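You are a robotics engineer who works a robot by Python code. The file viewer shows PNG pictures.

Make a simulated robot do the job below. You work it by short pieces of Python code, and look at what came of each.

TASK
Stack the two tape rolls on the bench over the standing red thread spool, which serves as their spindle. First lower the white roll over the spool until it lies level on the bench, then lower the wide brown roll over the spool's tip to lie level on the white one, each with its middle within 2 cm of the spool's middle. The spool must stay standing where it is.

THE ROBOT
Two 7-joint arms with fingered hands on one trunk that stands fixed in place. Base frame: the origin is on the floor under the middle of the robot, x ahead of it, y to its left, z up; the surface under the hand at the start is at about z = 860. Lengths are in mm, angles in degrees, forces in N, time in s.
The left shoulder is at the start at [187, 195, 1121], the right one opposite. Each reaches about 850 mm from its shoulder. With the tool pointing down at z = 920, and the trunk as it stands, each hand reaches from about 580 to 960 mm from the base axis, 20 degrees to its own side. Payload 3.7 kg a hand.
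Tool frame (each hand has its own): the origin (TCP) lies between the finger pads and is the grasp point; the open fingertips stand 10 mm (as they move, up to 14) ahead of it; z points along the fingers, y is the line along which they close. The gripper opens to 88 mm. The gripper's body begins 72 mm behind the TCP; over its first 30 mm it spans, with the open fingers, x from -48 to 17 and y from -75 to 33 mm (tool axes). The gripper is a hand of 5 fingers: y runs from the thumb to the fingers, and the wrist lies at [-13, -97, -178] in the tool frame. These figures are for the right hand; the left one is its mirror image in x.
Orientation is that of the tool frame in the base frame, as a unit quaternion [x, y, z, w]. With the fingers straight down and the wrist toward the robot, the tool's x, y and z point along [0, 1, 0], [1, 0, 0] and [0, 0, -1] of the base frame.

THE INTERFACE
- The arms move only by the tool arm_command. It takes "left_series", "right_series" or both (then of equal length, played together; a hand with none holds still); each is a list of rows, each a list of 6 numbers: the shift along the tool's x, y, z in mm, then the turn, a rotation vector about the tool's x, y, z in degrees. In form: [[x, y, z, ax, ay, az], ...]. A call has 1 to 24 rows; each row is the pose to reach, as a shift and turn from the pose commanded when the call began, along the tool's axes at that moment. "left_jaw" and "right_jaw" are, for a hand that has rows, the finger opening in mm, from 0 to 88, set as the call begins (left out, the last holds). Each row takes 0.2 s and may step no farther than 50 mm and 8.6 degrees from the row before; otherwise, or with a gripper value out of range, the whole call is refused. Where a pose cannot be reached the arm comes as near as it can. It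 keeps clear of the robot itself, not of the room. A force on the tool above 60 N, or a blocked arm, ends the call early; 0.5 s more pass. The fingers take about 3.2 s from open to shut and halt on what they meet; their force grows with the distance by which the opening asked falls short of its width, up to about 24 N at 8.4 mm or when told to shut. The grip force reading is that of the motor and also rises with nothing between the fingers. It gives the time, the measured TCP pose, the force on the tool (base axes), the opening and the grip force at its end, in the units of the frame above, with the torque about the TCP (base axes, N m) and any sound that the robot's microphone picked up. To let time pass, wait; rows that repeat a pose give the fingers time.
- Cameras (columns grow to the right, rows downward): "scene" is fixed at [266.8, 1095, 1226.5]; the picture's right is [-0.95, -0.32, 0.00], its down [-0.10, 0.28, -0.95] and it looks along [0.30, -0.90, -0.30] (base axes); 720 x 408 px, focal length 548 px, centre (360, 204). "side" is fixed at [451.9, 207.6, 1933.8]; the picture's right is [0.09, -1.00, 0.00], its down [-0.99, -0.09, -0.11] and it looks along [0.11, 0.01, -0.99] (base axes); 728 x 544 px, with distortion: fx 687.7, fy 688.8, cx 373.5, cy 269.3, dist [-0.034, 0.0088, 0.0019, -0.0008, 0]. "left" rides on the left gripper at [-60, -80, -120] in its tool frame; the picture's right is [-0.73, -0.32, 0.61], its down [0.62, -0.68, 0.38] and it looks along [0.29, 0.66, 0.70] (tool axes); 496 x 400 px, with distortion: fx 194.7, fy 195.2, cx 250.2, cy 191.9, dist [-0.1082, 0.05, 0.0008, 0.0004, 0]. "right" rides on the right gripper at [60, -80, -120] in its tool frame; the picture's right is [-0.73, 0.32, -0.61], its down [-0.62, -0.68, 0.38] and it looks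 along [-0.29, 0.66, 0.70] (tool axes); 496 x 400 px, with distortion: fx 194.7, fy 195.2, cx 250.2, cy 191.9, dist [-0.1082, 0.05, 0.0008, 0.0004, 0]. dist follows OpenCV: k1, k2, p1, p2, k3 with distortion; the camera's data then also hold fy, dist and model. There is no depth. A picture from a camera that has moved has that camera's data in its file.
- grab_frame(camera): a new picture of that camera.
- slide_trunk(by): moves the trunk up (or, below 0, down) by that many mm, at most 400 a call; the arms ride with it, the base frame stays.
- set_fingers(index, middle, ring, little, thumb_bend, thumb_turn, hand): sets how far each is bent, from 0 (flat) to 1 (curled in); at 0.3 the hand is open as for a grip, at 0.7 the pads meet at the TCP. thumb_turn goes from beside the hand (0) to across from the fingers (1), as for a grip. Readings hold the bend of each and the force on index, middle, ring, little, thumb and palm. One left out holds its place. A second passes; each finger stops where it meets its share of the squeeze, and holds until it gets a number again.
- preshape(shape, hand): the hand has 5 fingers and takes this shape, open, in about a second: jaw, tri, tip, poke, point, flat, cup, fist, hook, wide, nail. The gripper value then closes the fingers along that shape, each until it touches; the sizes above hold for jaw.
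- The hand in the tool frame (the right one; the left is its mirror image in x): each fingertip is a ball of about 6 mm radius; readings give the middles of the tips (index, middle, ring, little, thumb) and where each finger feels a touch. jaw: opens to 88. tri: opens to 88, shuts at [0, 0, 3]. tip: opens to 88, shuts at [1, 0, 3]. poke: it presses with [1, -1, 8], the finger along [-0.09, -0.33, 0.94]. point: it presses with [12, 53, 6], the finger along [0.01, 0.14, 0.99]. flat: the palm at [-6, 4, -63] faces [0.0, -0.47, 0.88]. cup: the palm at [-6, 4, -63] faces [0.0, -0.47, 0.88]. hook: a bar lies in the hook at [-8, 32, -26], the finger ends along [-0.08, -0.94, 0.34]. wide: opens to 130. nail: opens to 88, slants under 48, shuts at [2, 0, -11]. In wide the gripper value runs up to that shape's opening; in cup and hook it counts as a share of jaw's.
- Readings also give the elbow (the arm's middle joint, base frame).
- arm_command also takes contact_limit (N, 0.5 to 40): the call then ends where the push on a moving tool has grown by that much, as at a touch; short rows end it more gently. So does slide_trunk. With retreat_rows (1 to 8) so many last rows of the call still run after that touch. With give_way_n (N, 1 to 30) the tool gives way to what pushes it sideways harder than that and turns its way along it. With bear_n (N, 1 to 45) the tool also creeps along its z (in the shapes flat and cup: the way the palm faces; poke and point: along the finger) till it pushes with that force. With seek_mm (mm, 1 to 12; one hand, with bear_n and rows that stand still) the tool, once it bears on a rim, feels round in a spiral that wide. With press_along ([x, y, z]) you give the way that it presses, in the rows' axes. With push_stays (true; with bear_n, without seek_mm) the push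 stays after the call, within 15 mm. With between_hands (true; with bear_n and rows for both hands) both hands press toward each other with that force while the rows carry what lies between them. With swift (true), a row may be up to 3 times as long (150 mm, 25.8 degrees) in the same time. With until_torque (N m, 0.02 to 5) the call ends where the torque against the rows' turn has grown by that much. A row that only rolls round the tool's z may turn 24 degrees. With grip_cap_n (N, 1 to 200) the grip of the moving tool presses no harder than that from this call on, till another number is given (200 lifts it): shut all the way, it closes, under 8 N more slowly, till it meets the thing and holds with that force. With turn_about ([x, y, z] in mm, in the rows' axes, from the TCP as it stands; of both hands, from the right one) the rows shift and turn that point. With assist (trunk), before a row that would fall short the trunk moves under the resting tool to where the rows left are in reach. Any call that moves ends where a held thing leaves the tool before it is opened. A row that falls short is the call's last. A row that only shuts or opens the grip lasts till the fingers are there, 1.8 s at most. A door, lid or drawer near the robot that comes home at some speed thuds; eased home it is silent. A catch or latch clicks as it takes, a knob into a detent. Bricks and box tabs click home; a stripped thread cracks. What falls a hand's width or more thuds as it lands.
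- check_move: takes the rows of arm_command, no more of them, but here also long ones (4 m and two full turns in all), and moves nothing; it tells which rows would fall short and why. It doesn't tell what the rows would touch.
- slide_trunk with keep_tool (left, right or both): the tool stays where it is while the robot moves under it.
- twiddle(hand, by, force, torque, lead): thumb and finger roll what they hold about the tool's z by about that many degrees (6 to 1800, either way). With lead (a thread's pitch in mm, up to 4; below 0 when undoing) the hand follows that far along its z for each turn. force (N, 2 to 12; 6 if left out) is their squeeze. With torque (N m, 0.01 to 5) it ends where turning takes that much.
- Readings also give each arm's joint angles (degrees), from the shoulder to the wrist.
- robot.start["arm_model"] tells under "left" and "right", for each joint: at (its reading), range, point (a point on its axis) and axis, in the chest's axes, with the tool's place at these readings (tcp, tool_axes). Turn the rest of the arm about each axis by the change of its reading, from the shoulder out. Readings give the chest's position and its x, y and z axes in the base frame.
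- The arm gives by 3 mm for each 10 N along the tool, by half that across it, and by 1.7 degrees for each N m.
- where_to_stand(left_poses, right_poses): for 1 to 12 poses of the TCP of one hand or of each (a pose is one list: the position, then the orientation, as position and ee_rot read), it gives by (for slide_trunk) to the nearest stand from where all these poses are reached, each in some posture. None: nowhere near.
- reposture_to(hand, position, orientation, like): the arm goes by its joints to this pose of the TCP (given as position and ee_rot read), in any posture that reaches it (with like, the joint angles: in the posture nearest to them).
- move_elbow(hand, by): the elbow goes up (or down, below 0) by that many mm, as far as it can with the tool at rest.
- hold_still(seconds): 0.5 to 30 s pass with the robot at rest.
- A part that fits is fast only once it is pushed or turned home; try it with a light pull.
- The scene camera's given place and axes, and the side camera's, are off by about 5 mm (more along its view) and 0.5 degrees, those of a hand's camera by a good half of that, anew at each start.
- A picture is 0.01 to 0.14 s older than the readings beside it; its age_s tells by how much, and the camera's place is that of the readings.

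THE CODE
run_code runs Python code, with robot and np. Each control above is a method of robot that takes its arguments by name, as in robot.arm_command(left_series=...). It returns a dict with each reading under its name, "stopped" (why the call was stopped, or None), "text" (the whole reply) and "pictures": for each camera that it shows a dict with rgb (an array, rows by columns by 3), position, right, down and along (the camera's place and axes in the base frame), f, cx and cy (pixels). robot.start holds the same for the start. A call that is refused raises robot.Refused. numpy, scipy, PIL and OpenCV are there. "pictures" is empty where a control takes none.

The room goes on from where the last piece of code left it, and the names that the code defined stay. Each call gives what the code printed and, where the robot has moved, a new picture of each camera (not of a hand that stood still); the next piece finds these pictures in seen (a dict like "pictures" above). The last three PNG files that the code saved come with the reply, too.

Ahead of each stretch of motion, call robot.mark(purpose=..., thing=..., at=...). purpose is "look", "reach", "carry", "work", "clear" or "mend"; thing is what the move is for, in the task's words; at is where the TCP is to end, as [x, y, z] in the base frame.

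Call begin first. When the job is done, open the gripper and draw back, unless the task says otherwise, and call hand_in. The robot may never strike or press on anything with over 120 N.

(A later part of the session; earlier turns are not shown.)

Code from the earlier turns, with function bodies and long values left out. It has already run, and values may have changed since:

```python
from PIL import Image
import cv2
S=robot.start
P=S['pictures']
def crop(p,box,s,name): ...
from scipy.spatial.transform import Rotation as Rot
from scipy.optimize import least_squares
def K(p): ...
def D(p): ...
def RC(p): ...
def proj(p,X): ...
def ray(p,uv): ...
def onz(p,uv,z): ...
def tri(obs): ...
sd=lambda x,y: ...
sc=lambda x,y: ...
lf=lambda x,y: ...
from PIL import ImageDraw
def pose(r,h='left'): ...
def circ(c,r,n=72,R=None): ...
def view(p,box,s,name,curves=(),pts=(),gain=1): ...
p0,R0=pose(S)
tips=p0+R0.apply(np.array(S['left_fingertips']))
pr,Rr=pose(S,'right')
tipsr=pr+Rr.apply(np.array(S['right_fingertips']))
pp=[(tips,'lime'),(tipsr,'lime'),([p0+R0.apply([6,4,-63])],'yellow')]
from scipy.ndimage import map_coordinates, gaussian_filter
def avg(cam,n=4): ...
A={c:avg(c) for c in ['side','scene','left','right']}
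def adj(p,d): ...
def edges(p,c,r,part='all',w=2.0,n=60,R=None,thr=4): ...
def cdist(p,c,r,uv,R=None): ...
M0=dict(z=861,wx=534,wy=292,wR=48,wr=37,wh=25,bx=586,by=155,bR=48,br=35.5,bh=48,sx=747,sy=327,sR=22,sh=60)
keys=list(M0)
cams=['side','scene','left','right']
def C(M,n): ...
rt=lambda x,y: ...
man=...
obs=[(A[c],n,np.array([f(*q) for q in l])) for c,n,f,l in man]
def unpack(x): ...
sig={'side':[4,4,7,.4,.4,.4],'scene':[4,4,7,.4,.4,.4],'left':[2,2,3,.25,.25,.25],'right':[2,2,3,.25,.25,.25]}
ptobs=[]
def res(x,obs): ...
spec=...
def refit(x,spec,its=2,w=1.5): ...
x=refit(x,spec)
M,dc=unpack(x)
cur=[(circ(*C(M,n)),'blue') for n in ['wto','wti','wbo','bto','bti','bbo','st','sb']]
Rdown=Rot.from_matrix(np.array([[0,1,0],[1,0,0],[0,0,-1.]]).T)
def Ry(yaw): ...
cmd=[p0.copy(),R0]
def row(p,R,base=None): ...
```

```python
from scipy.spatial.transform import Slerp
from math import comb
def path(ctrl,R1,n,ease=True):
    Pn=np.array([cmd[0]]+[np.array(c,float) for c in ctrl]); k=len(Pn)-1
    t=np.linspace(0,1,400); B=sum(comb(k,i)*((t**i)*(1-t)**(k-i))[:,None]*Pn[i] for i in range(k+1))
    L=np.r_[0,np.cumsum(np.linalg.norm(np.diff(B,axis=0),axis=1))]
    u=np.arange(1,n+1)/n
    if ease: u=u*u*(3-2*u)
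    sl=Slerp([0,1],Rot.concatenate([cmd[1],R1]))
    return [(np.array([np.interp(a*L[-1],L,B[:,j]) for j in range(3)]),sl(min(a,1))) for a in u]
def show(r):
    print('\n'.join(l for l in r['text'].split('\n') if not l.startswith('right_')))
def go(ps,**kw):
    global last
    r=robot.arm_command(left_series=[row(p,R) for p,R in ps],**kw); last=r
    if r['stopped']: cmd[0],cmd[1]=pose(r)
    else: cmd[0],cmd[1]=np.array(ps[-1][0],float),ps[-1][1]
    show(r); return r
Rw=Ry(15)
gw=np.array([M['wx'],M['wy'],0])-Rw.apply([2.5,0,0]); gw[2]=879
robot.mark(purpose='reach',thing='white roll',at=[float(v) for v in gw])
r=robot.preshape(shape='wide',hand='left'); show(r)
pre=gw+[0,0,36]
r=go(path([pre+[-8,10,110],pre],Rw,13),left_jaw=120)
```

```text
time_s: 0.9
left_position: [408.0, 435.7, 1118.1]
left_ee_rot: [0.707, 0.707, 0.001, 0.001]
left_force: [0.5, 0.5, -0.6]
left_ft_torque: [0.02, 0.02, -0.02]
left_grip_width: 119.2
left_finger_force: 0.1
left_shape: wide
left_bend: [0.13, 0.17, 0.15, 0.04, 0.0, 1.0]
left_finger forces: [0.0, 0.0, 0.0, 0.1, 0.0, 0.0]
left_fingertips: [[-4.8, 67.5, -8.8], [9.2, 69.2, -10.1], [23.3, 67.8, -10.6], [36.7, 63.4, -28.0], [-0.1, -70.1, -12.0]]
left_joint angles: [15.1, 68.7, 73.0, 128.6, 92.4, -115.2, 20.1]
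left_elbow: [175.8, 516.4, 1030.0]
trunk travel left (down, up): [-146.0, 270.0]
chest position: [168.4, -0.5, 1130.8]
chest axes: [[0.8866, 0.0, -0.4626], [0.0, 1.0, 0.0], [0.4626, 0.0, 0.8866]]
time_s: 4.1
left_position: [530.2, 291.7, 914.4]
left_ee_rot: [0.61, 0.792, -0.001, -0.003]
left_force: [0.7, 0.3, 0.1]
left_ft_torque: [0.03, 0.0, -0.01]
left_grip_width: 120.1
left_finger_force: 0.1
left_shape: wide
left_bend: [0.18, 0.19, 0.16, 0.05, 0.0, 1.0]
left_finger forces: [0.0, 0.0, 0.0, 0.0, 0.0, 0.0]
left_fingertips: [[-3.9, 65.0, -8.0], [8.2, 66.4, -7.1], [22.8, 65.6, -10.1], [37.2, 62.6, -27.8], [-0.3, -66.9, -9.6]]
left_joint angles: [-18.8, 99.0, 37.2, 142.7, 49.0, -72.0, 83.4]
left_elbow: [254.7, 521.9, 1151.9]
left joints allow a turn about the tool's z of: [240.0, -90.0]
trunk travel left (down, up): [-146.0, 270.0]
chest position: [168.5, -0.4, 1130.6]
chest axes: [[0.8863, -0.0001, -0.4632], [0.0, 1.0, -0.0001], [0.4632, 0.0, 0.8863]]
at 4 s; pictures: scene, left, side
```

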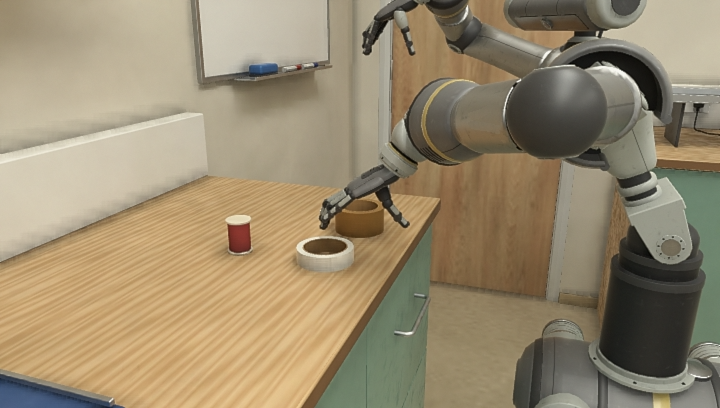

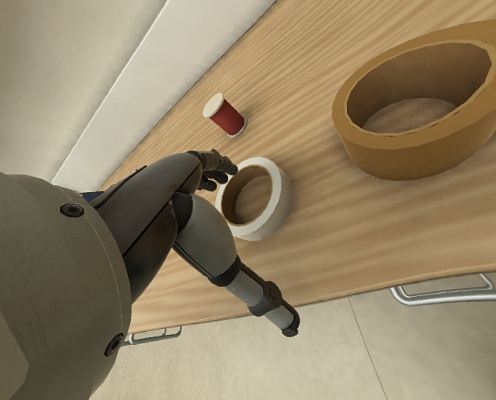

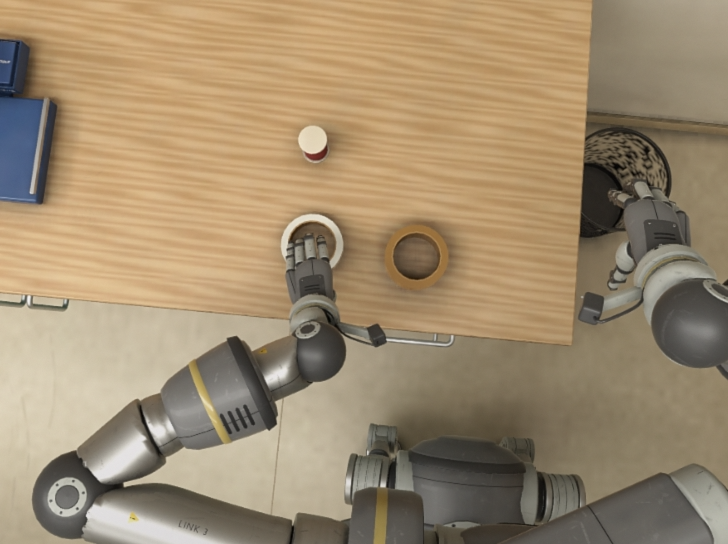

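```python
print(last['stopped'])
B={c:avg(c) for c in ['side','scene','left']}
w2=onz(adj(B['side'],dc['side']),[[312,244]],M['z']+M['wh'])[0]; print(w2)
def addkeys(x,**kw):
    global keys
    n=len(keys); x=np.r_[x[:n],list(kw.values()),x[n:]]; keys=keys+list(kw); return x
x=addkeys(x,wx2=w2[0],wy2=w2[1])
C0=C
def C(M,n):
    if n[-1].isdigit():
        o=n[0]; M=dict(M); M[o+'x']=M[o+'x'+n[-1]]; M[o+'y']=M[o+'y'+n[-1]]; n=n[:-1]
    return C0(M,n)
spec2=spec+[(B['side'],[('wto2','all'),('wti2','all')]),(B['scene'],[('wto2','all'),('wti2','all'),('wbo2','near')]),
  (B['left'],[('wto2','all'),('wti2','all'),('wbo2','near'),('bto','all'),('bti','all'),('bbo','near'),('st','far'),('sb','near')])]
x=refit(x,spec2,1,3); x=refit(x,spec2,2,1.5); M,dc=unpack(x)
cur=[(circ(*C(M,n)),'blue') for n in ['wto2','wti2','wbo2','bto','bti','bbo','st','sb']]
p1,R1=pose(last); pp=[(p1+R1.apply(np.array(last['left_fingertips'])),'lime')]
view(adj(B['scene'],dc['scene']),(210,150,430,290),5,'a.png',cur,pp)
view(adj(B['left'],dc['left']),(180,10,496,350),3,'b.png',cur,pp)
view(adj(B['side'],dc['side']),(260,110,470,330),5,'c.png',cur,pp)
```

```text
None
[588.47 315.36 885.25]
{'z': (np.float64(860.5), np.float64(1.5)), 'wx': (np.float64(531.9), np.float64(1.3)), 'wy': (np.float64(294.8), np.float64(1.2)), 'wR': (np.float64(47.9), np.float64(0.1)), 'wr': (np.float64(36.9), np.float64(0.1)), 'wh': (np.float64(23.7), np.float64(0.2)), 'bx': (np.float64(585.6), np.float64(1.4)), 'by': (np.float64(158.0), np.float64(1.2)), 'bR': (np.float64(47.6), np.float64(0.2)), 'br': (np.float64(35.6), np.float64(0.1)), 'bh': (np.float64(47.2), np.float64(0.3)), 'sx': (np.float64(748.9), np.float64(1.3)), 'sy': (np.float64(331.9), np.float64(1.2)), 'sR': (np.float64(19.8), np.float64(0.2)), 'sh': (np.float64(56.2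), np.float64(0.4)), 'wx2': (np.float64(590.6), np.float64(1.3)), 'wy2': (np.float64(318.1), np.float64(1.2))}
{'side': array([-1.6 , -0.09,  1.7 ,  0.26,  0.05,  0.43]), 'scene': array([  1.52,  -5.1 , -13.52,   0.61,   0.21,   1.16]), 'left': array([-0.18,  0.84,  2.19,  0.07, -0.42,  0.31]), 'right': array([-1.87, -4.05,  3.95,  0.31, -0.12, -0.29])} 344.1571046838718
{'z': (np.float64(860.1), np.float64(1.5)), 'wx': (np.float64(532.9), np.float64(1.3)), 'wy': (np.float64(294.9), np.float64(1.2)), 'wR': (np.float64(48.0), np.float64(0.1)), 'wr': (np.float64(37.1), np.float64(0.1)), 'wh': (np.float64(24.2), np.float64(0.2)), 'bx': (np.float64(586.6), np.float64(1.4)), 'by': (np.float64(157.8), np.float64(1.2)), 'bR': (np.float64(47.6), np.float64(0.1)), 'br': (np.float64(35.5), np.float64(0.1)), 'bh': (np.float64(47.7), np.float64(0.3)), 'sx': (np.float64(751.0), np.float64(1.3)), 'sy': (np.float64(331.5), np.float64(1.1)), 'sR': (np.float64(18.9), np.float64(0.2)), 'sh': (np.float64(58.0), np.float64(0.4)), 'wx2': (np.float64(591.5), np.float64(1.3)), 'wy2': (np.float64(318.3), np.float64(1.2))}
{'side': array([-1.02, -0.45,  0.56,  0.22,  0.07,  0.44]), 'scene': array([  2.49,  -4.25, -13.11,   0.56,   0.29,   0.8 ]), 'left': array([ 0.27,  0.72,  1.15, -0.03, -0.18,  0.27]), 'right': array([-1.35, -3.55,  3.73,  0.28, -0.22, -0.47])} 163.32040833186778
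at 4 s; pictures: a.png, b.png, c.png
```

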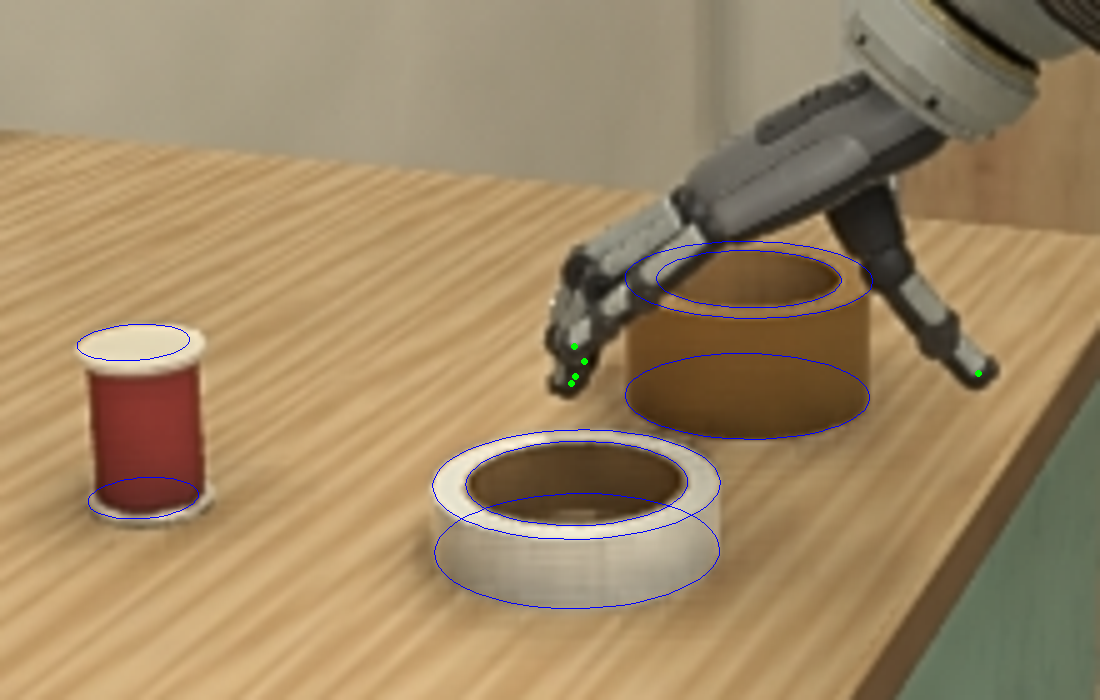

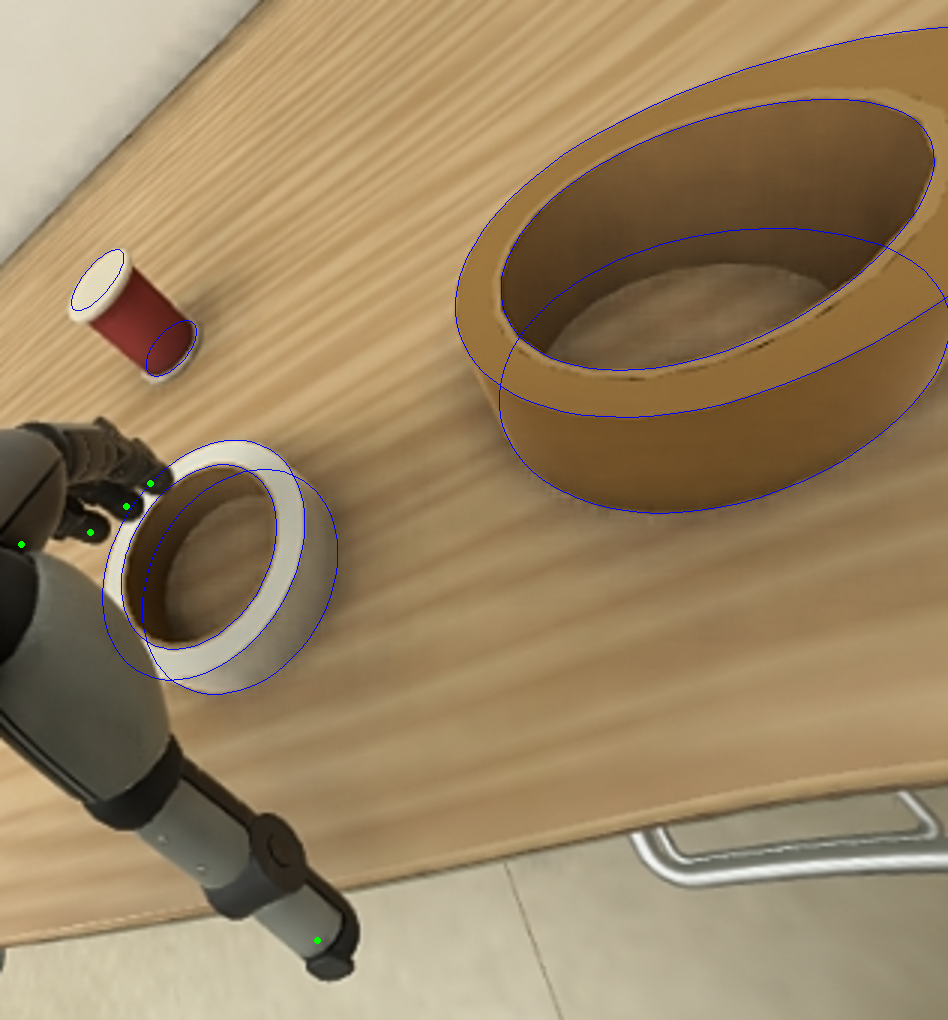

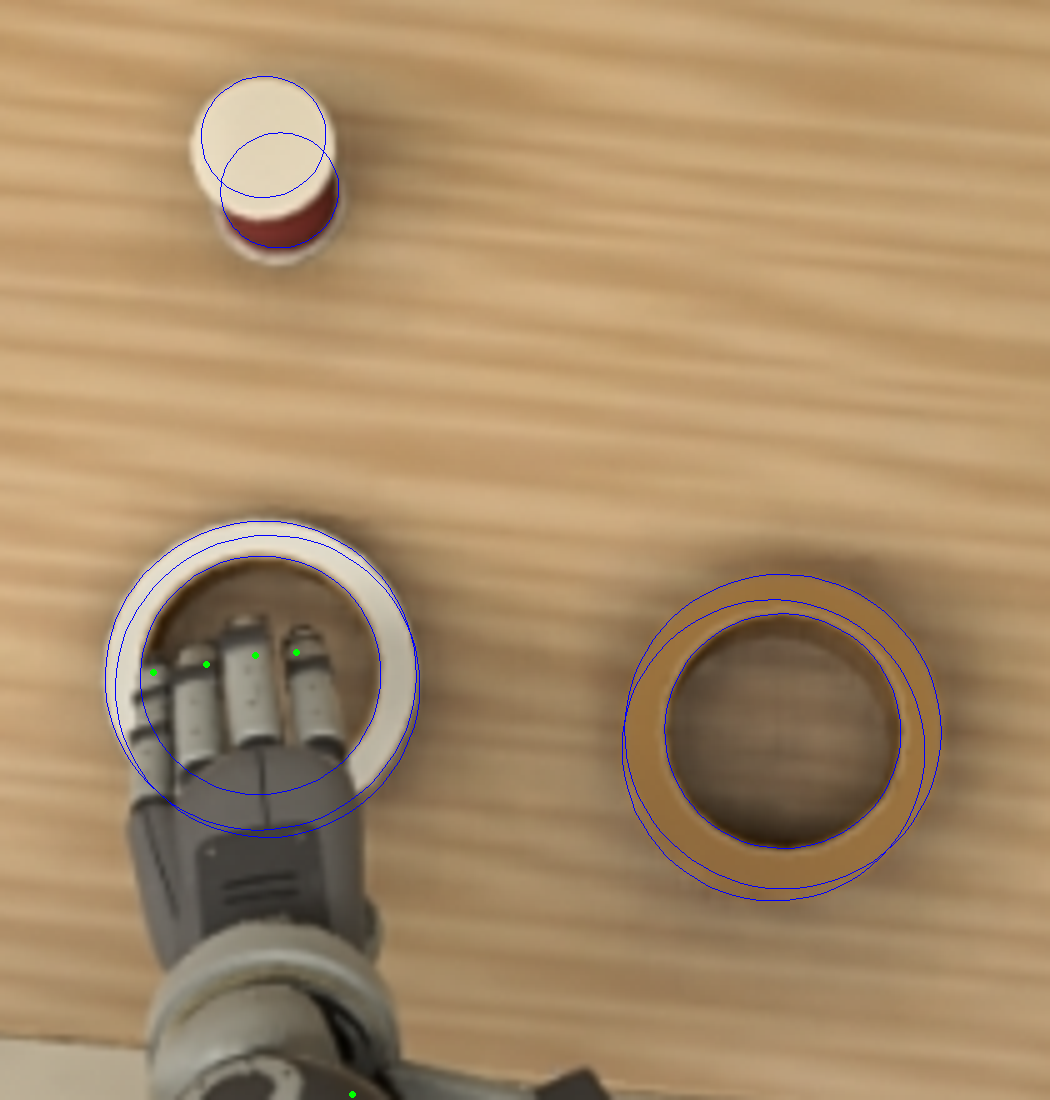

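```python
C1=C
def C(M,n):
    if n=='stl': return [M['sx'],M['sy'],M['z']+M['sh']-2.5],M['sR']
    return C1(M,n)
def setk(x,**kw):
    x=x.copy()
    for k,v in kw.items(): x[keys.index(k)]=v
    return x
nos=[(p,[e for e in l if e[0][0]!='s']) for p,l in spec2]
res0=res
def res(x,obs):
    M,_=unpack(x); return np.r_[res0(x,obs),[(M[k]-v)/30 for k,v in dict(sx=746,sy=330,sR=22,sh=58).items()]]
x=refit(x,nos,2); M,dc=unpack(x)
X,e=tri([(adj(A['side'],dc['side']),sd(213,147)),(adj(A['scene'],dc['scene']),sc(169,234))]); print(X,e)
x=setk(x,sx=X[0],sy=X[1],sh=X[2]-M['z'],sR=22)
spec3=[(p,[e for e in l if e[0]!='sb']+([('stl','near')] if ('st','far') in l else [])) for p,l in spec2]
x=refit(x,spec3,3); M,dc=unpack(x)
cur=[(circ(*C(M,n)),'blue') for n in ['wto2','wti2','wbo2','bto','bti','bbo','st','sb']]
view(adj(B['scene'],dc['scene']),(210,150,430,290),5,'a.png',cur,pp)
view(adj(B['left'],dc['left']),(180,70,360,260),5,'b.png',cur,pp)
```

```text
{'z': (np.float64(859.9), np.float64(1.5)), 'wx': (np.float64(533.7), np.float64(0.3)), 'wy': (np.float64(294.9), np.float64(1.3)), 'wR': (np.float64(47.8), np.float64(0.1)), 'wr': (np.float64(37.0), np.float64(0.1)), 'wh': (np.float64(24.9), np.float64(0.2)), 'bx': (np.float64(586.6), np.float64(0.0)), 'by': (np.float64(157.4), np.float64(1.3)), 'bR': (np.float64(47.6), np.float64(0.1)), 'br': (np.float64(35.5), np.float64(0.1)), 'bh': (np.float64(48.1), np.float64(0.3)), 'sx': (np.float64(746.0), np.float64(30.0)), 'sy': (np.float64(330.0), np.float64(30.0)), 'sR': (np.float64(22.0), np.float64(30.0)), 'sh': (np.float64(58.0), np.float64(30.0)), 'wx2': (np.float64(592.6), np.float64(0.4)), 'wy2': (np.float64(318.0), np.float64(1.3))}
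{'side': array([-1.15,  0.24,  0.22,  0.16,  0.06,  0.17]), 'scene': array([-0.91,  0.19, -8.78,  0.31,  0.07,  0.07]), 'left': array([ 0.42,  0.76,  0.32, -0.32,  0.03, -0.04]), 'right': array([ 0.71, -2.52,  2.87, -0.18, -0.12, -0.23])} 74.64201365726238
[748.03 330.13 919.86] [array([0. , 0.2]), array([-0.2, -0. ])]
{'z': (np.float64(859.2), np.float64(1.5)), 'wx': (np.float64(533.8), np.float64(0.7)), 'wy': (np.float64(295.3), np.float64(1.2)), 'wR': (np.float64(47.9), np.float64(0.1)), 'wr': (np.float64(37.1), np.float64(0.1)), 'wh': (np.float64(25.0), np.float64(0.2)), 'bx': (np.float64(586.8), np.float64(0.8)), 'by': (np.float64(157.7), np.float64(1.2)), 'bR': (np.float64(47.7), np.float64(0.1)), 'br': (np.float64(35.6), np.float64(0.1)), 'bh': (np.float64(48.2), np.float64(0.3)), 'sx': (np.float64(748.5), np.float64(0.8)), 'sy': (np.float64(330.9), np.float64(1.1)), 'sR': (np.float64(21.6), np.float64(0.1)), 'sh': (np.float64(59.8), np.float64(0.3)), 'wx2': (np.float64(592.7), np.float64(0.7)), 'wy2': (np.float64(318.5), np.float64(1.2))}
{'side': array([-1.17,  0.01, -0.39,  0.16,  0.07,  0.21]), 'scene': array([ -0.83,  -1.02, -11.86,   0.41,   0.1 ,   0.14]), 'left': array([ 0.29,  0.96,  0.74, -0.29,  0.01, -0.05]), 'right': array([ 0.94, -2.5 ,  3.24, -0.15, -0.07, -0.27])} 105.3387002060945
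at 4 s; pictures: a.png, b.png
```

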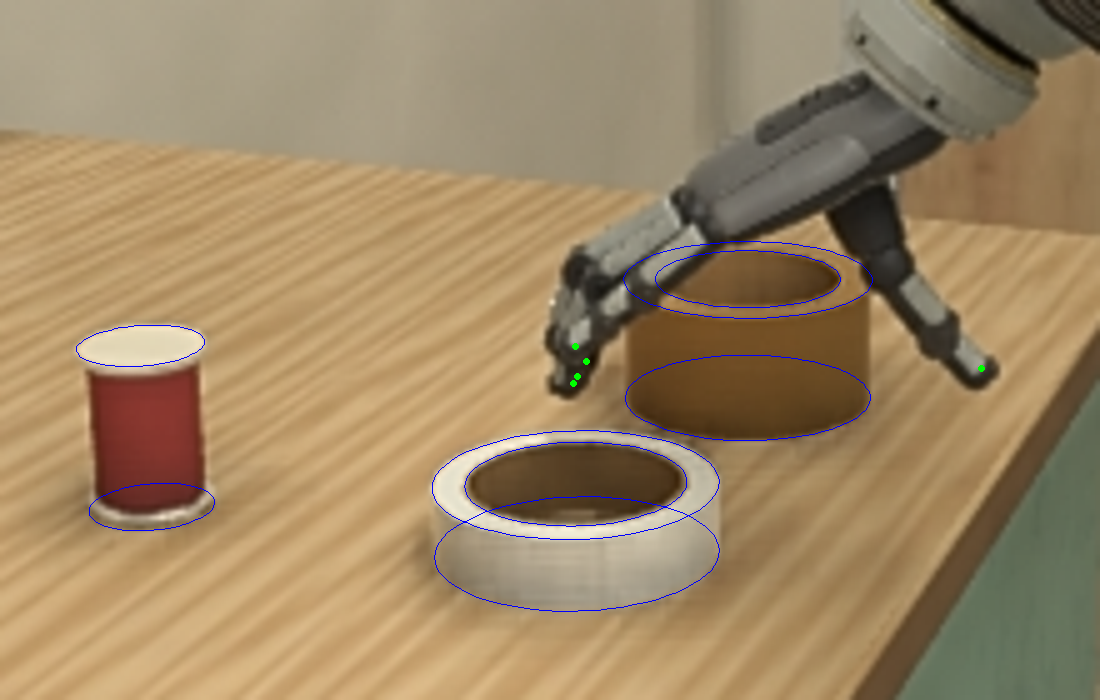

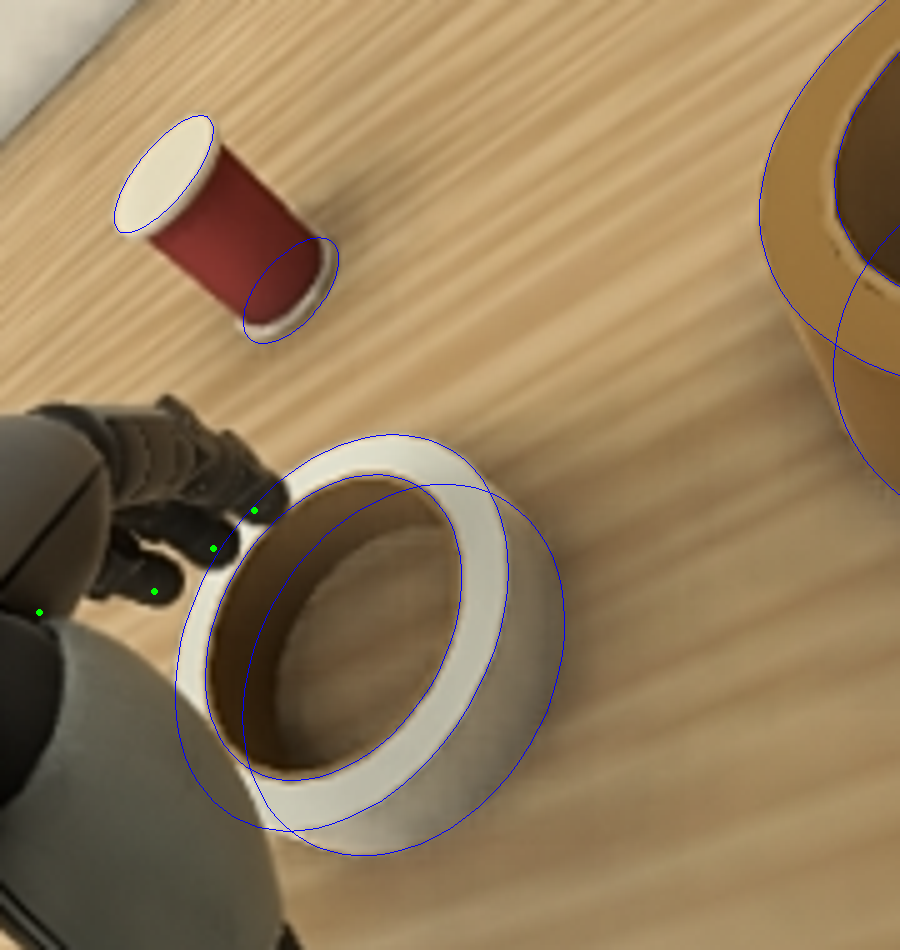

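```python
Rw=Ry(24)
gw=np.array([M['wx2'],M['wy2'],0])-Rw.apply([2.5,0,0]); gw[2]=877.5
robot.mark(purpose='reach',thing='white roll',at=[float(v) for v in gw])
r=go(path([gw+[0,0,42],gw+[0,0,30],gw],Rw,8))
def overlay(names,boxS,boxL,extra=[],sS=6,sL=4):
    global Cc
    Cc={c:avg(c,3) for c in ['side','scene','left']}
    p1,R1=pose(last); pp=[(p1+R1.apply(np.array(last['left_fingertips'])),'lime')]
    cur=[(circ(*C(M,n)),'blue') for n in names]+extra
    view(adj(Cc['scene'],dc['scene']),boxS,sS,'a.png',cur,pp,1.2)
    view(adj(Cc['left'],dc['left']),boxL,sL,'b.png',cur,pp,1.2)
overlay(['wto2','wti2','wbo2','st'],(210,170,410,290),(140,80,380,350))
```

```text
time_s: 6.2
left_position: [594.9, 316.8, 876.3]
left_ee_rot: [0.547, 0.837, 0.0, -0.003]
left_force: [0.3, -0.3, -0.5]
left_ft_torque: [-0.01, 0.0, 0.0]
left_grip_width: 120.1
left_finger_force: 0.0
left_shape: wide
left_bend: [0.18, 0.19, 0.16, 0.05, 0.0, 1.0]
left_finger forces: [0.0, 0.0, 0.0, 0.0, 0.0, 0.0]
left_fingertips: [[-3.9, 65.0, -8.0], [8.2, 66.4, -7.1], [22.8, 65.6, -10.1], [37.2, 62.6, -27.8], [-0.3, -66.9, -9.6]]
left_joint angles: [-27.8, 111.0, 36.7, 128.1, 46.3, -64.6, 95.1]
left_elbow: [311.9, 498.0, 1180.3]
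left joints allow a turn about the tool's z of: [230.0, -100.0]
trunk travel left (down, up): [-146.0, 270.0]
chest position: [168.6, -0.5, 1130.6]
chest axes: [[0.8862, 0.0, -0.4632], [0.0, 1.0, 0.0], [0.4632, 0.0, 0.8862]]
at 6 s; pictures: scene, left, side, a.png, b.png
```

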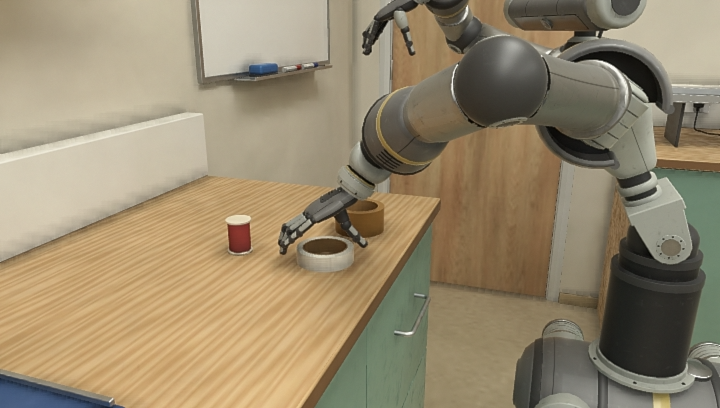

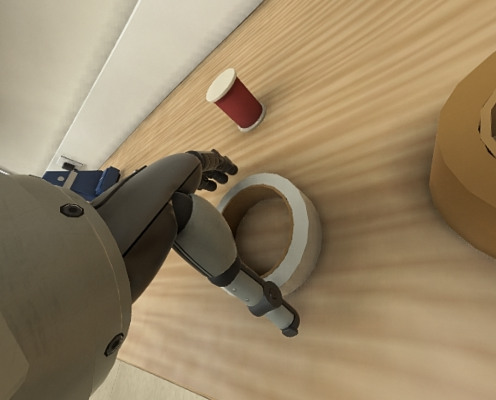

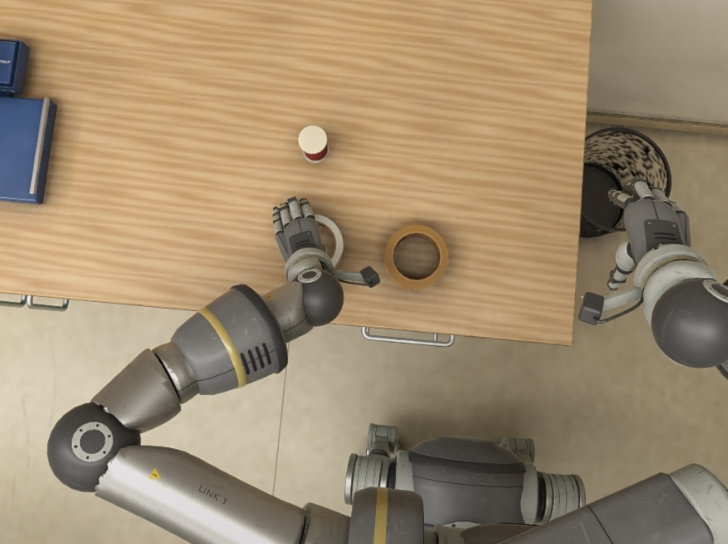

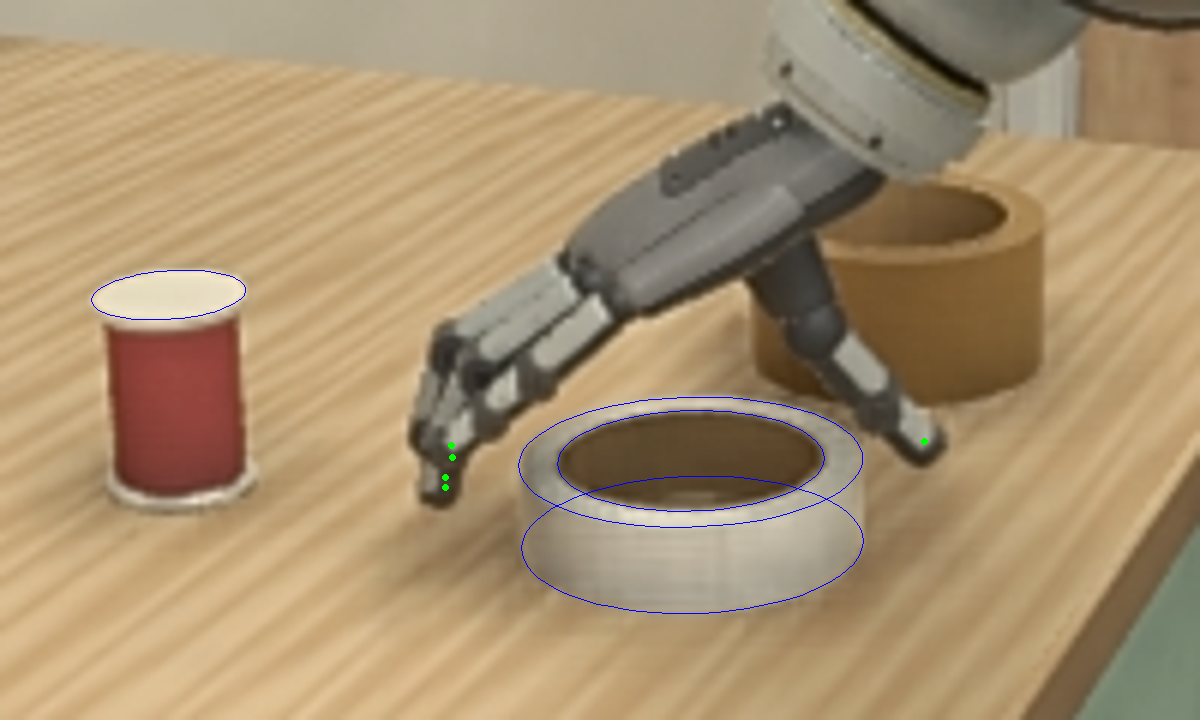

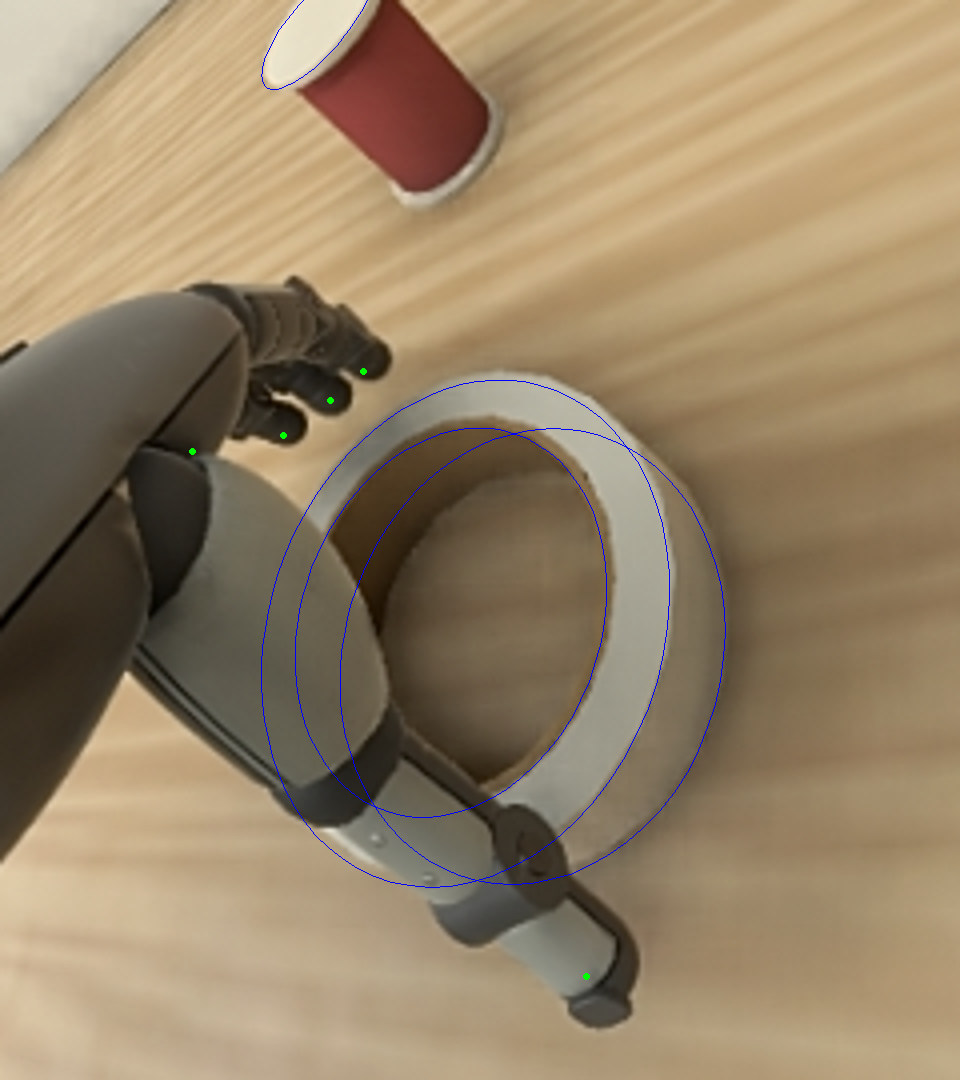

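```python
G=Cc
# mask of the hand in its own camera
hm=np.zeros((400,496),np.uint8)
cv2.fillPoly(hm,[np.array([(0,165),(90,180),(180,143),(222,143),(254,178),(252,195),(225,210),(245,245),(285,270),(305,295),(305,345),(270,345),(170,260),(130,400),(0,400)])],1)
edges0=edges
def edges(p,*a,**k):
    e=edges0(p,*a,**k)
    m=hm if p['cam']=='left' else p.get('mask')
    if m is not None and len(e): e=e[m[e[:,1].round().astype(int),e[:,0].round().astype(int)]==0]
    return e
spec4=spec3+[(G['left'],[('wto2','all'),('wti2','all'),('st','far'),('stl','near'),('bbo','near')])]
x=refit(x,spec4,1,3); x=refit(x,spec4,2); M,dc=unpack(x)
p1,R1=pose(last); off=R1.inv().apply(np.array(C(M,'wto2')[0])-p1); print('roll top middle in tool',off)
if abs(off[1])<3 and abs(off[0]-2.5)<3:
    dz=float(np.clip(-off[2]-8,0,3))
    tgt=cmd[0]+[0,0,dz]
    r=go([(tgt,Rw)]*3,left_jaw=86,grip_cap_n=12)
    overlay(['wto2','wti2','wbo2','st'],(210,170,410,290),(140,80,380,350),[(circ([M['wx2'],M['wy2'],M['z']+M['sh']],M['sR']),'red')])
```

```text
{'z': (np.float64(858.6), np.float64(1.5)), 'wx': (np.float64(537.0), np.float64(1.0)), 'wy': (np.float64(299.5), np.float64(1.0)), 'wR': (np.float64(47.8), np.float64(0.1)), 'wr': (np.float64(37.3), np.float64(0.1)), 'wh': (np.float64(25.3), np.float64(0.2)), 'bx': (np.float64(589.2), np.float64(1.1)), 'by': (np.float64(162.0), np.float64(1.0)), 'bR': (np.float64(47.7), np.float64(0.1)), 'br': (np.float64(35.6), np.float64(0.1)), 'bh': (np.float64(48.4), np.float64(0.3)), 'sx': (np.float64(751.6), np.float64(1.0)), 'sy': (np.float64(334.2), np.float64(1.0)), 'sR': (np.float64(21.6), np.float64(0.1)), 'sh': (np.float64(60.6), np.float64(0.3)), 'wx2': (np.float64(596.2), np.float64(0.9)), 'wy2': (np.float64(322.6), np.float64(1.0))}
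{'side': array([-2.59,  0.28,  1.25, -0.02,  0.21, -0.03]), 'scene': array([ -6.66,   1.69, -14.46,   0.32,  -0.01,  -0.08]), 'left': array([-3.51,  0.56,  4.01, -0.31,  0.06, -0.33]), 'right': array([-1.3 , -5.57,  3.95, -0.04, -0.05, -0.55])} 287.75333168685995
{'z': (np.float64(858.4), np.float64(1.5)), 'wx': (np.float64(538.0), np.float64(0.9)), 'wy': (np.float64(300.2), np.float64(1.0)), 'wR': (np.float64(47.8), np.float64(0.1)), 'wr': (np.float64(37.3), np.float64(0.1)), 'wh': (np.float64(25.2), np.float64(0.2)), 'bx': (np.float64(590.1), np.float64(1.0)), 'by': (np.float64(162.6), np.float64(1.0)), 'bR': (np.float64(47.8), np.float64(0.1)), 'br': (np.float64(35.5), np.float64(0.1)), 'bh': (np.float64(48.1), np.float64(0.2)), 'sx': (np.float64(752.8), np.float64(1.0)), 'sy': (np.float64(334.6), np.float64(1.0)), 'sR': (np.float64(21.7), np.float64(0.1)), 'sh': (np.float64(60.2), np.float64(0.3)), 'wx2': (np.float64(597.2), np.float64(0.9)), 'wy2': (np.float64(323.3), np.float64(1.0))}
{'side': array([-2.36,  0.18,  1.82, -0.07,  0.25, -0.11]), 'scene': array([ -7.98,  -1.08, -14.98,   0.51,  -0.02,  -0.04]), 'left': array([-3.84,  0.24,  5.19, -0.35,  0.1 , -0.42]), 'right': array([-1.91, -5.93,  4.76, -0.02, -0.06, -0.63])} 165.36867076559375
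roll top middle in tool [ 5.09  4.65 -7.36]
at 6 s; pictures: none, as the robot has not moved
```

```python
for p,l in spec4:
    q=adj(p,dc[p['cam']]); s=''
    for n,part in l:
        e=edges(q,*C(M,n),part,1.5)
        if len(e): d_=cdist(q,*C(M,n),e); s+=f' {n}:{len(e)},{d_.mean():.2f},{d_.std():.2f}'
    print(p['cam'],s)
for p,r_ in [(A['left'],S),(G['left'],last)]:
    pt,Rt=pose(r_); print(Rt.inv().apply(p['position']-pt), Rt.inv().apply(RC(p)).round(4).tolist())
cur=[(circ(*C(M,n)),'blue') for n in ['wto2','wti2','wbo2','bto','bti','bbo','st','sb']]
pp=[(p1+R1.apply(np.array(last['left_fingertips'])),'lime')]
view(adj(G['left'],dc['left']),(180,30,496,350),3,'b.png',cur,pp)
view(adj(G['scene'],dc['scene']),(210,170,410,290),6,'a.png',cur,pp)
view(adj(B['side'],dc['side']),(270,200,370,300),9,'c.png',cur,[(np.array([530.2,291.7,914.4])+Rot.from_quat([0.61,0.792,-0.001,-0.003]).apply(np.array(last['left_fingertips'])),'lime')])
```

```text
side  wto:60,-0.08,0.15 wti:60,0.29,0.35 bti:60,0.08,0.12 st:31,0.01,0.10 stl:21,0.03,0.13
scene  wto:60,-0.05,0.17 wti:60,0.26,0.21 wbo:26,-0.09,0.30 bto:54,0.01,0.40 bti:60,0.11,0.29 st:30,-0.11,0.13 stl:27,-0.02,0.55
left  wto:60,-0.07,0.13 wti:60,0.11,0.26 wbo:21,0.12,0.15 bto:60,0.08,0.30 bti:60,0.15,0.21 bbo:24,0.11,0.13 st:31,0.01,0.11 stl:26,0.09,0.19
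right  bto:42,-0.04,0.26 bti:49,-0.02,0.24 bbo:16,-0.04,0.28 st:31,0.16,0.22 stl:25,0.40,0.38
side  wto2:54,-0.13,0.38 wti2:46,0.12,0.54
scene  wto2:57,-0.08,0.23 wti2:60,0.22,0.26 wbo2:24,0.04,0.19
left  wto2:33,0.26,0.26 wti2:33,0.02,0.46 wbo2:20,-0.16,0.57 bto:45,0.00,0.32 bti:60,-0.18,0.33 bbo:18,-0.12,0.19 st:31,-0.13,0.24 stl:22,-0.22,0.32
left  wto2:23,-0.01,0.37 wti2:22,-0.48,0.32 st:32,-0.43,0.24 stl:21,-0.30,0.26 bbo:6,0.53,0.62
[ -58.9   -77.56 -120.42] [[-0.7262, -0.325, 0.6058], [0.6228, -0.6842, 0.3795], [0.2912, 0.6528, 0.6992]]
[ -60.86  -78.88 -121.55] [[-0.7273, -0.3228, 0.6057], [0.6225, -0.6822, 0.3838], [0.2893, 0.6562, 0.6969]]
at 6 s; pictures: b.png, a.png, c.png
```

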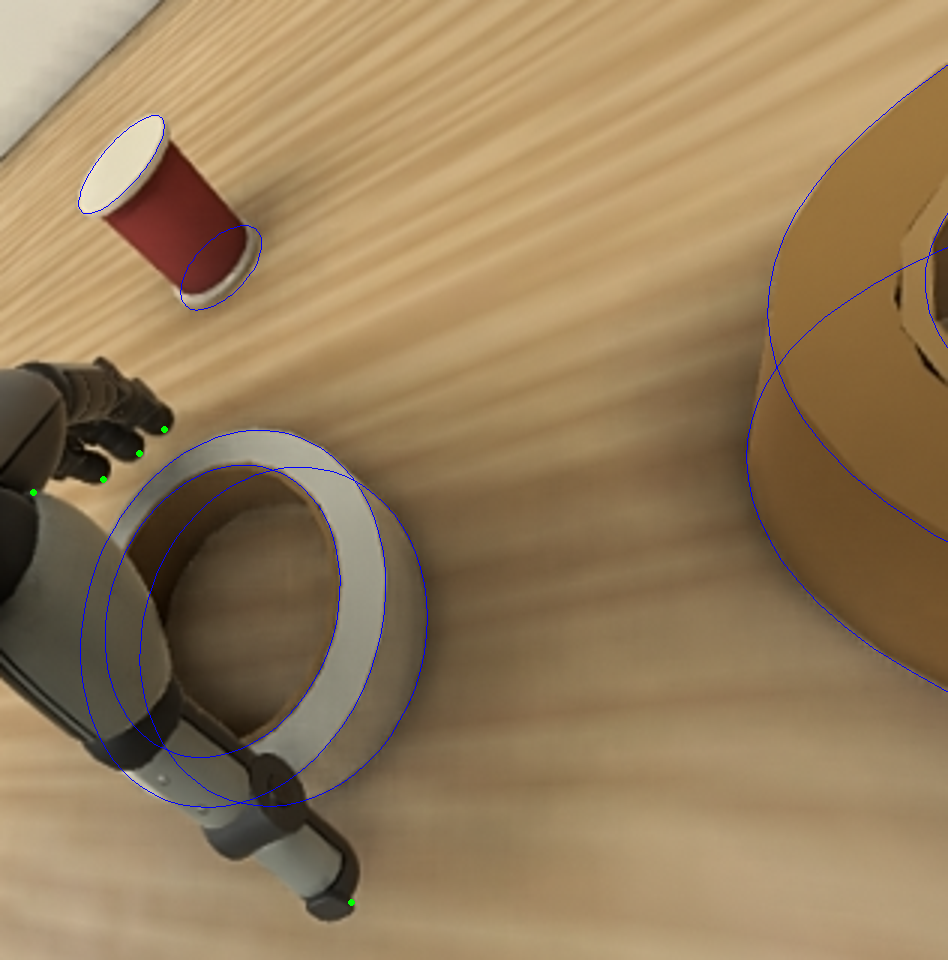

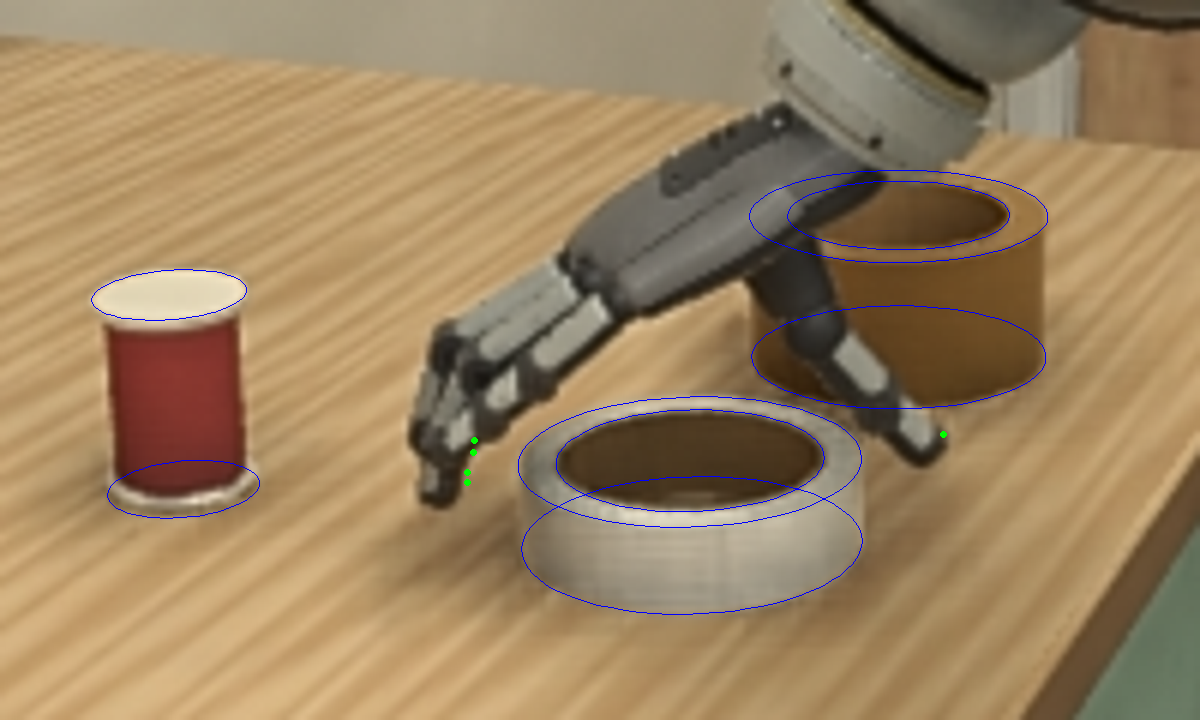

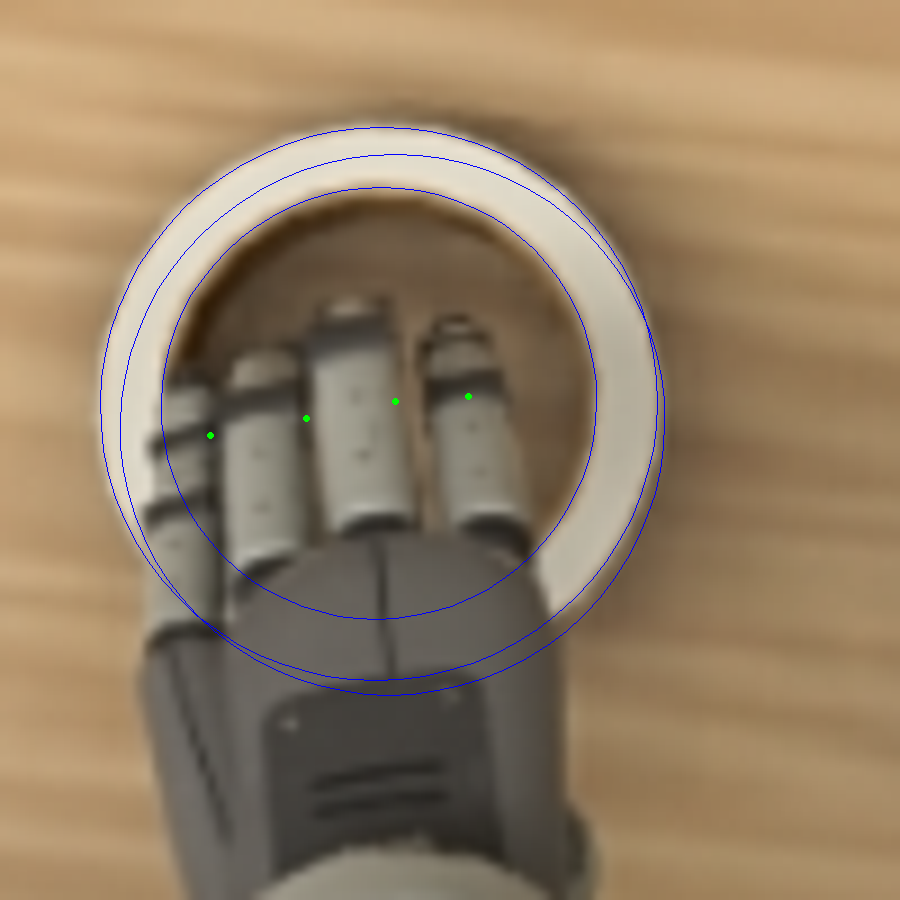

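```python
def campose(p,M,d):
    q=adj(p,d[p['cam']])
    if 'id' in p: q=adj(q,np.array([M[f"n{p['id']}_{i}"] for i in range(6)]))
    return q
nid=0
def addpic(x,p):
    global nid
    p['id']=nid; x=addkeys(x,**{f'n{nid}_{i}':0. for i in range(6)}); nid+=1; return x
for p in [A['left'],B['left'],G['left']]: x=addpic(x,p)
def res(x,obs):
    M,d=unpack(x); r=[[(M['z']-860)/2]]
    for c in cams: r.append(d[c]/sig[c])
    r.append([M[k]/(0.9 if int(k[-1])<3 else .15) for k in keys if k[0]=='n'])
    cache={}
    def cp(p):
        if id(p) not in cache: cache[id(p)]=campose(p,M,d)
        return cache[id(p)]
    for p,n,uv in obs:
        if len(uv):
            e=cdist(cp(p),*C(M,n),uv)/.3
            r.append(np.sign(e)*np.sqrt(2*(np.sqrt(1+e*e)-1))*min(1,np.sqrt(8/len(uv))))
    for p,X,uv,s in ptobs: r.append((proj(cp(p),X)[0]-uv)/s)
    return np.concatenate(r)
def refit(x,spec,its=2,w=1.5):
    for it in range(its):
        M,d=unpack(x)
        obs=[(p,n,edges(campose(p,M,d),*C(M,n),part,w)) for p,l in spec for n,part in l]
        s=least_squares(res,x,args=(obs,),max_nfev=15); x=s.x
    M,d=unpack(x)
    print({k:round(float(M[k]),1) for k in keys if k[0]!='n'}); print(d, s.cost)
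    return x
tp=p1+R1.apply(np.array(last['left_fingertips']))
cv=lambda box,s,a,b:np.array([box[0]+a/s-.5,box[1]+b/s-.5])
ptobs=[(G['left'],tp[i],cv((140,80),4,*q),1.3) for i,q in [(0,(369,357)),(1,(329,392)),(2,(284,424)),(4,(590,985))]]
ptobs+=[(G['scene'],tp[1],cv((210,170),6,438,488),.7),(G['scene'],tp[4],cv((210,170),6,921,445),.7)]
ptobs+=[(A['scene'],tips[4],cv((345,0),6,704,772),1.),(A['scene'],tipsr[1],cv((345,0),6,130,315),.7)]
x=refit(x,spec4,2); M,dc=unpack(x)
off=R1.inv().apply(np.array(C(M,'wto2')[0])-p1); print('roll top middle in tool',off)
if abs(off[1])<3.5 and abs(off[0]-2.5)<3:
    dz=float(np.clip(-off[2]-8,0,3))
    tgt=cmd[0]+[0,0,dz]+Rw.apply([off[0]-2.5,off[1],0])*.7
    r=go([(tgt,Rw)]*3,left_jaw=86,grip_cap_n=12)
    overlay(['wto2','wti2','wbo2','st'],(210,170,410,290),(140,80,380,350),[(circ([M['wx2'],M['wy2'],M['z']+M['sh']],M['sR']),'red')])
```

```text
{'z': 859.7, 'wx': 533.8, 'wy': 294.1, 'wR': 47.7, 'wr': 37.3, 'wh': 25.2, 'bx': 586.8, 'by': 156.7, 'bR': 47.6, 'br': 35.5, 'bh': 48.3, 'sx': 748.3, 'sy': 329.5, 'sR': 21.7, 'sh': 59.7, 'wx2': 592.8, 'wy2': 317.4}
{'side': array([-0.66, -0.07,  0.66,  0.17,  0.04,  0.17]), 'scene': array([ -0.98,  -1.99, -10.36,   0.41,   0.06,   0.14]), 'left': array([ 0.21,  0.23,  0.09, -0.15, -0.05, -0.11]), 'right': array([ 1.17, -2.24,  3.47, -0.11, -0.11, -0.27])} 151.20244738565094
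roll top middle in tool [ 1.42 -1.7  -8.51]
time_s: 7.2
left_position: [594.3, 314.6, 878.0]
left_ee_rot: [0.547, 0.837, 0.0, -0.002]
left_force: [-0.3, -0.7, -0.5]
left_mean force: [-0.37, 0.24, 0.24]
left_ft_torque: [0.03, -0.03, 0.0]
left_grip_width: 96.0
left_finger_force: 12.3
left_shape: wide
left_bend: [0.29, 0.29, 0.31, 0.32, 0.07, 0.99]
left_finger forces: [0.7, 0.0, 0.0, 0.0, 0.2, 0.1]
left_fingertips: [[-5.1, 52.0, 1.2], [8.8, 51.3, 2.2], [22.9, 48.8, 0.2], [35.9, 47.3, -15.8], [0.0, -56.1, -2.2]]
left_touch: [[-5.5, 45.2, -7.0], -, -, -, -]
left_joint angles: [-27.7, 111.0, 36.7, 128.4, 46.4, -64.8, 95.2]
left_elbow: [312.1, 498.5, 1179.9]
left joints allow a turn about the tool's z of: [230.0, -100.0]
trunk travel left (down, up): [-146.0, 270.0]
chest position: [168.5, -0.5, 1130.7]
chest axes: [[0.8863, 0.0, -0.4632], [0.0, 1.0, 0.0], [0.4632, 0.0, 0.8863]]
at 7 s; pictures: scene, left, side, a.png, b.png
```

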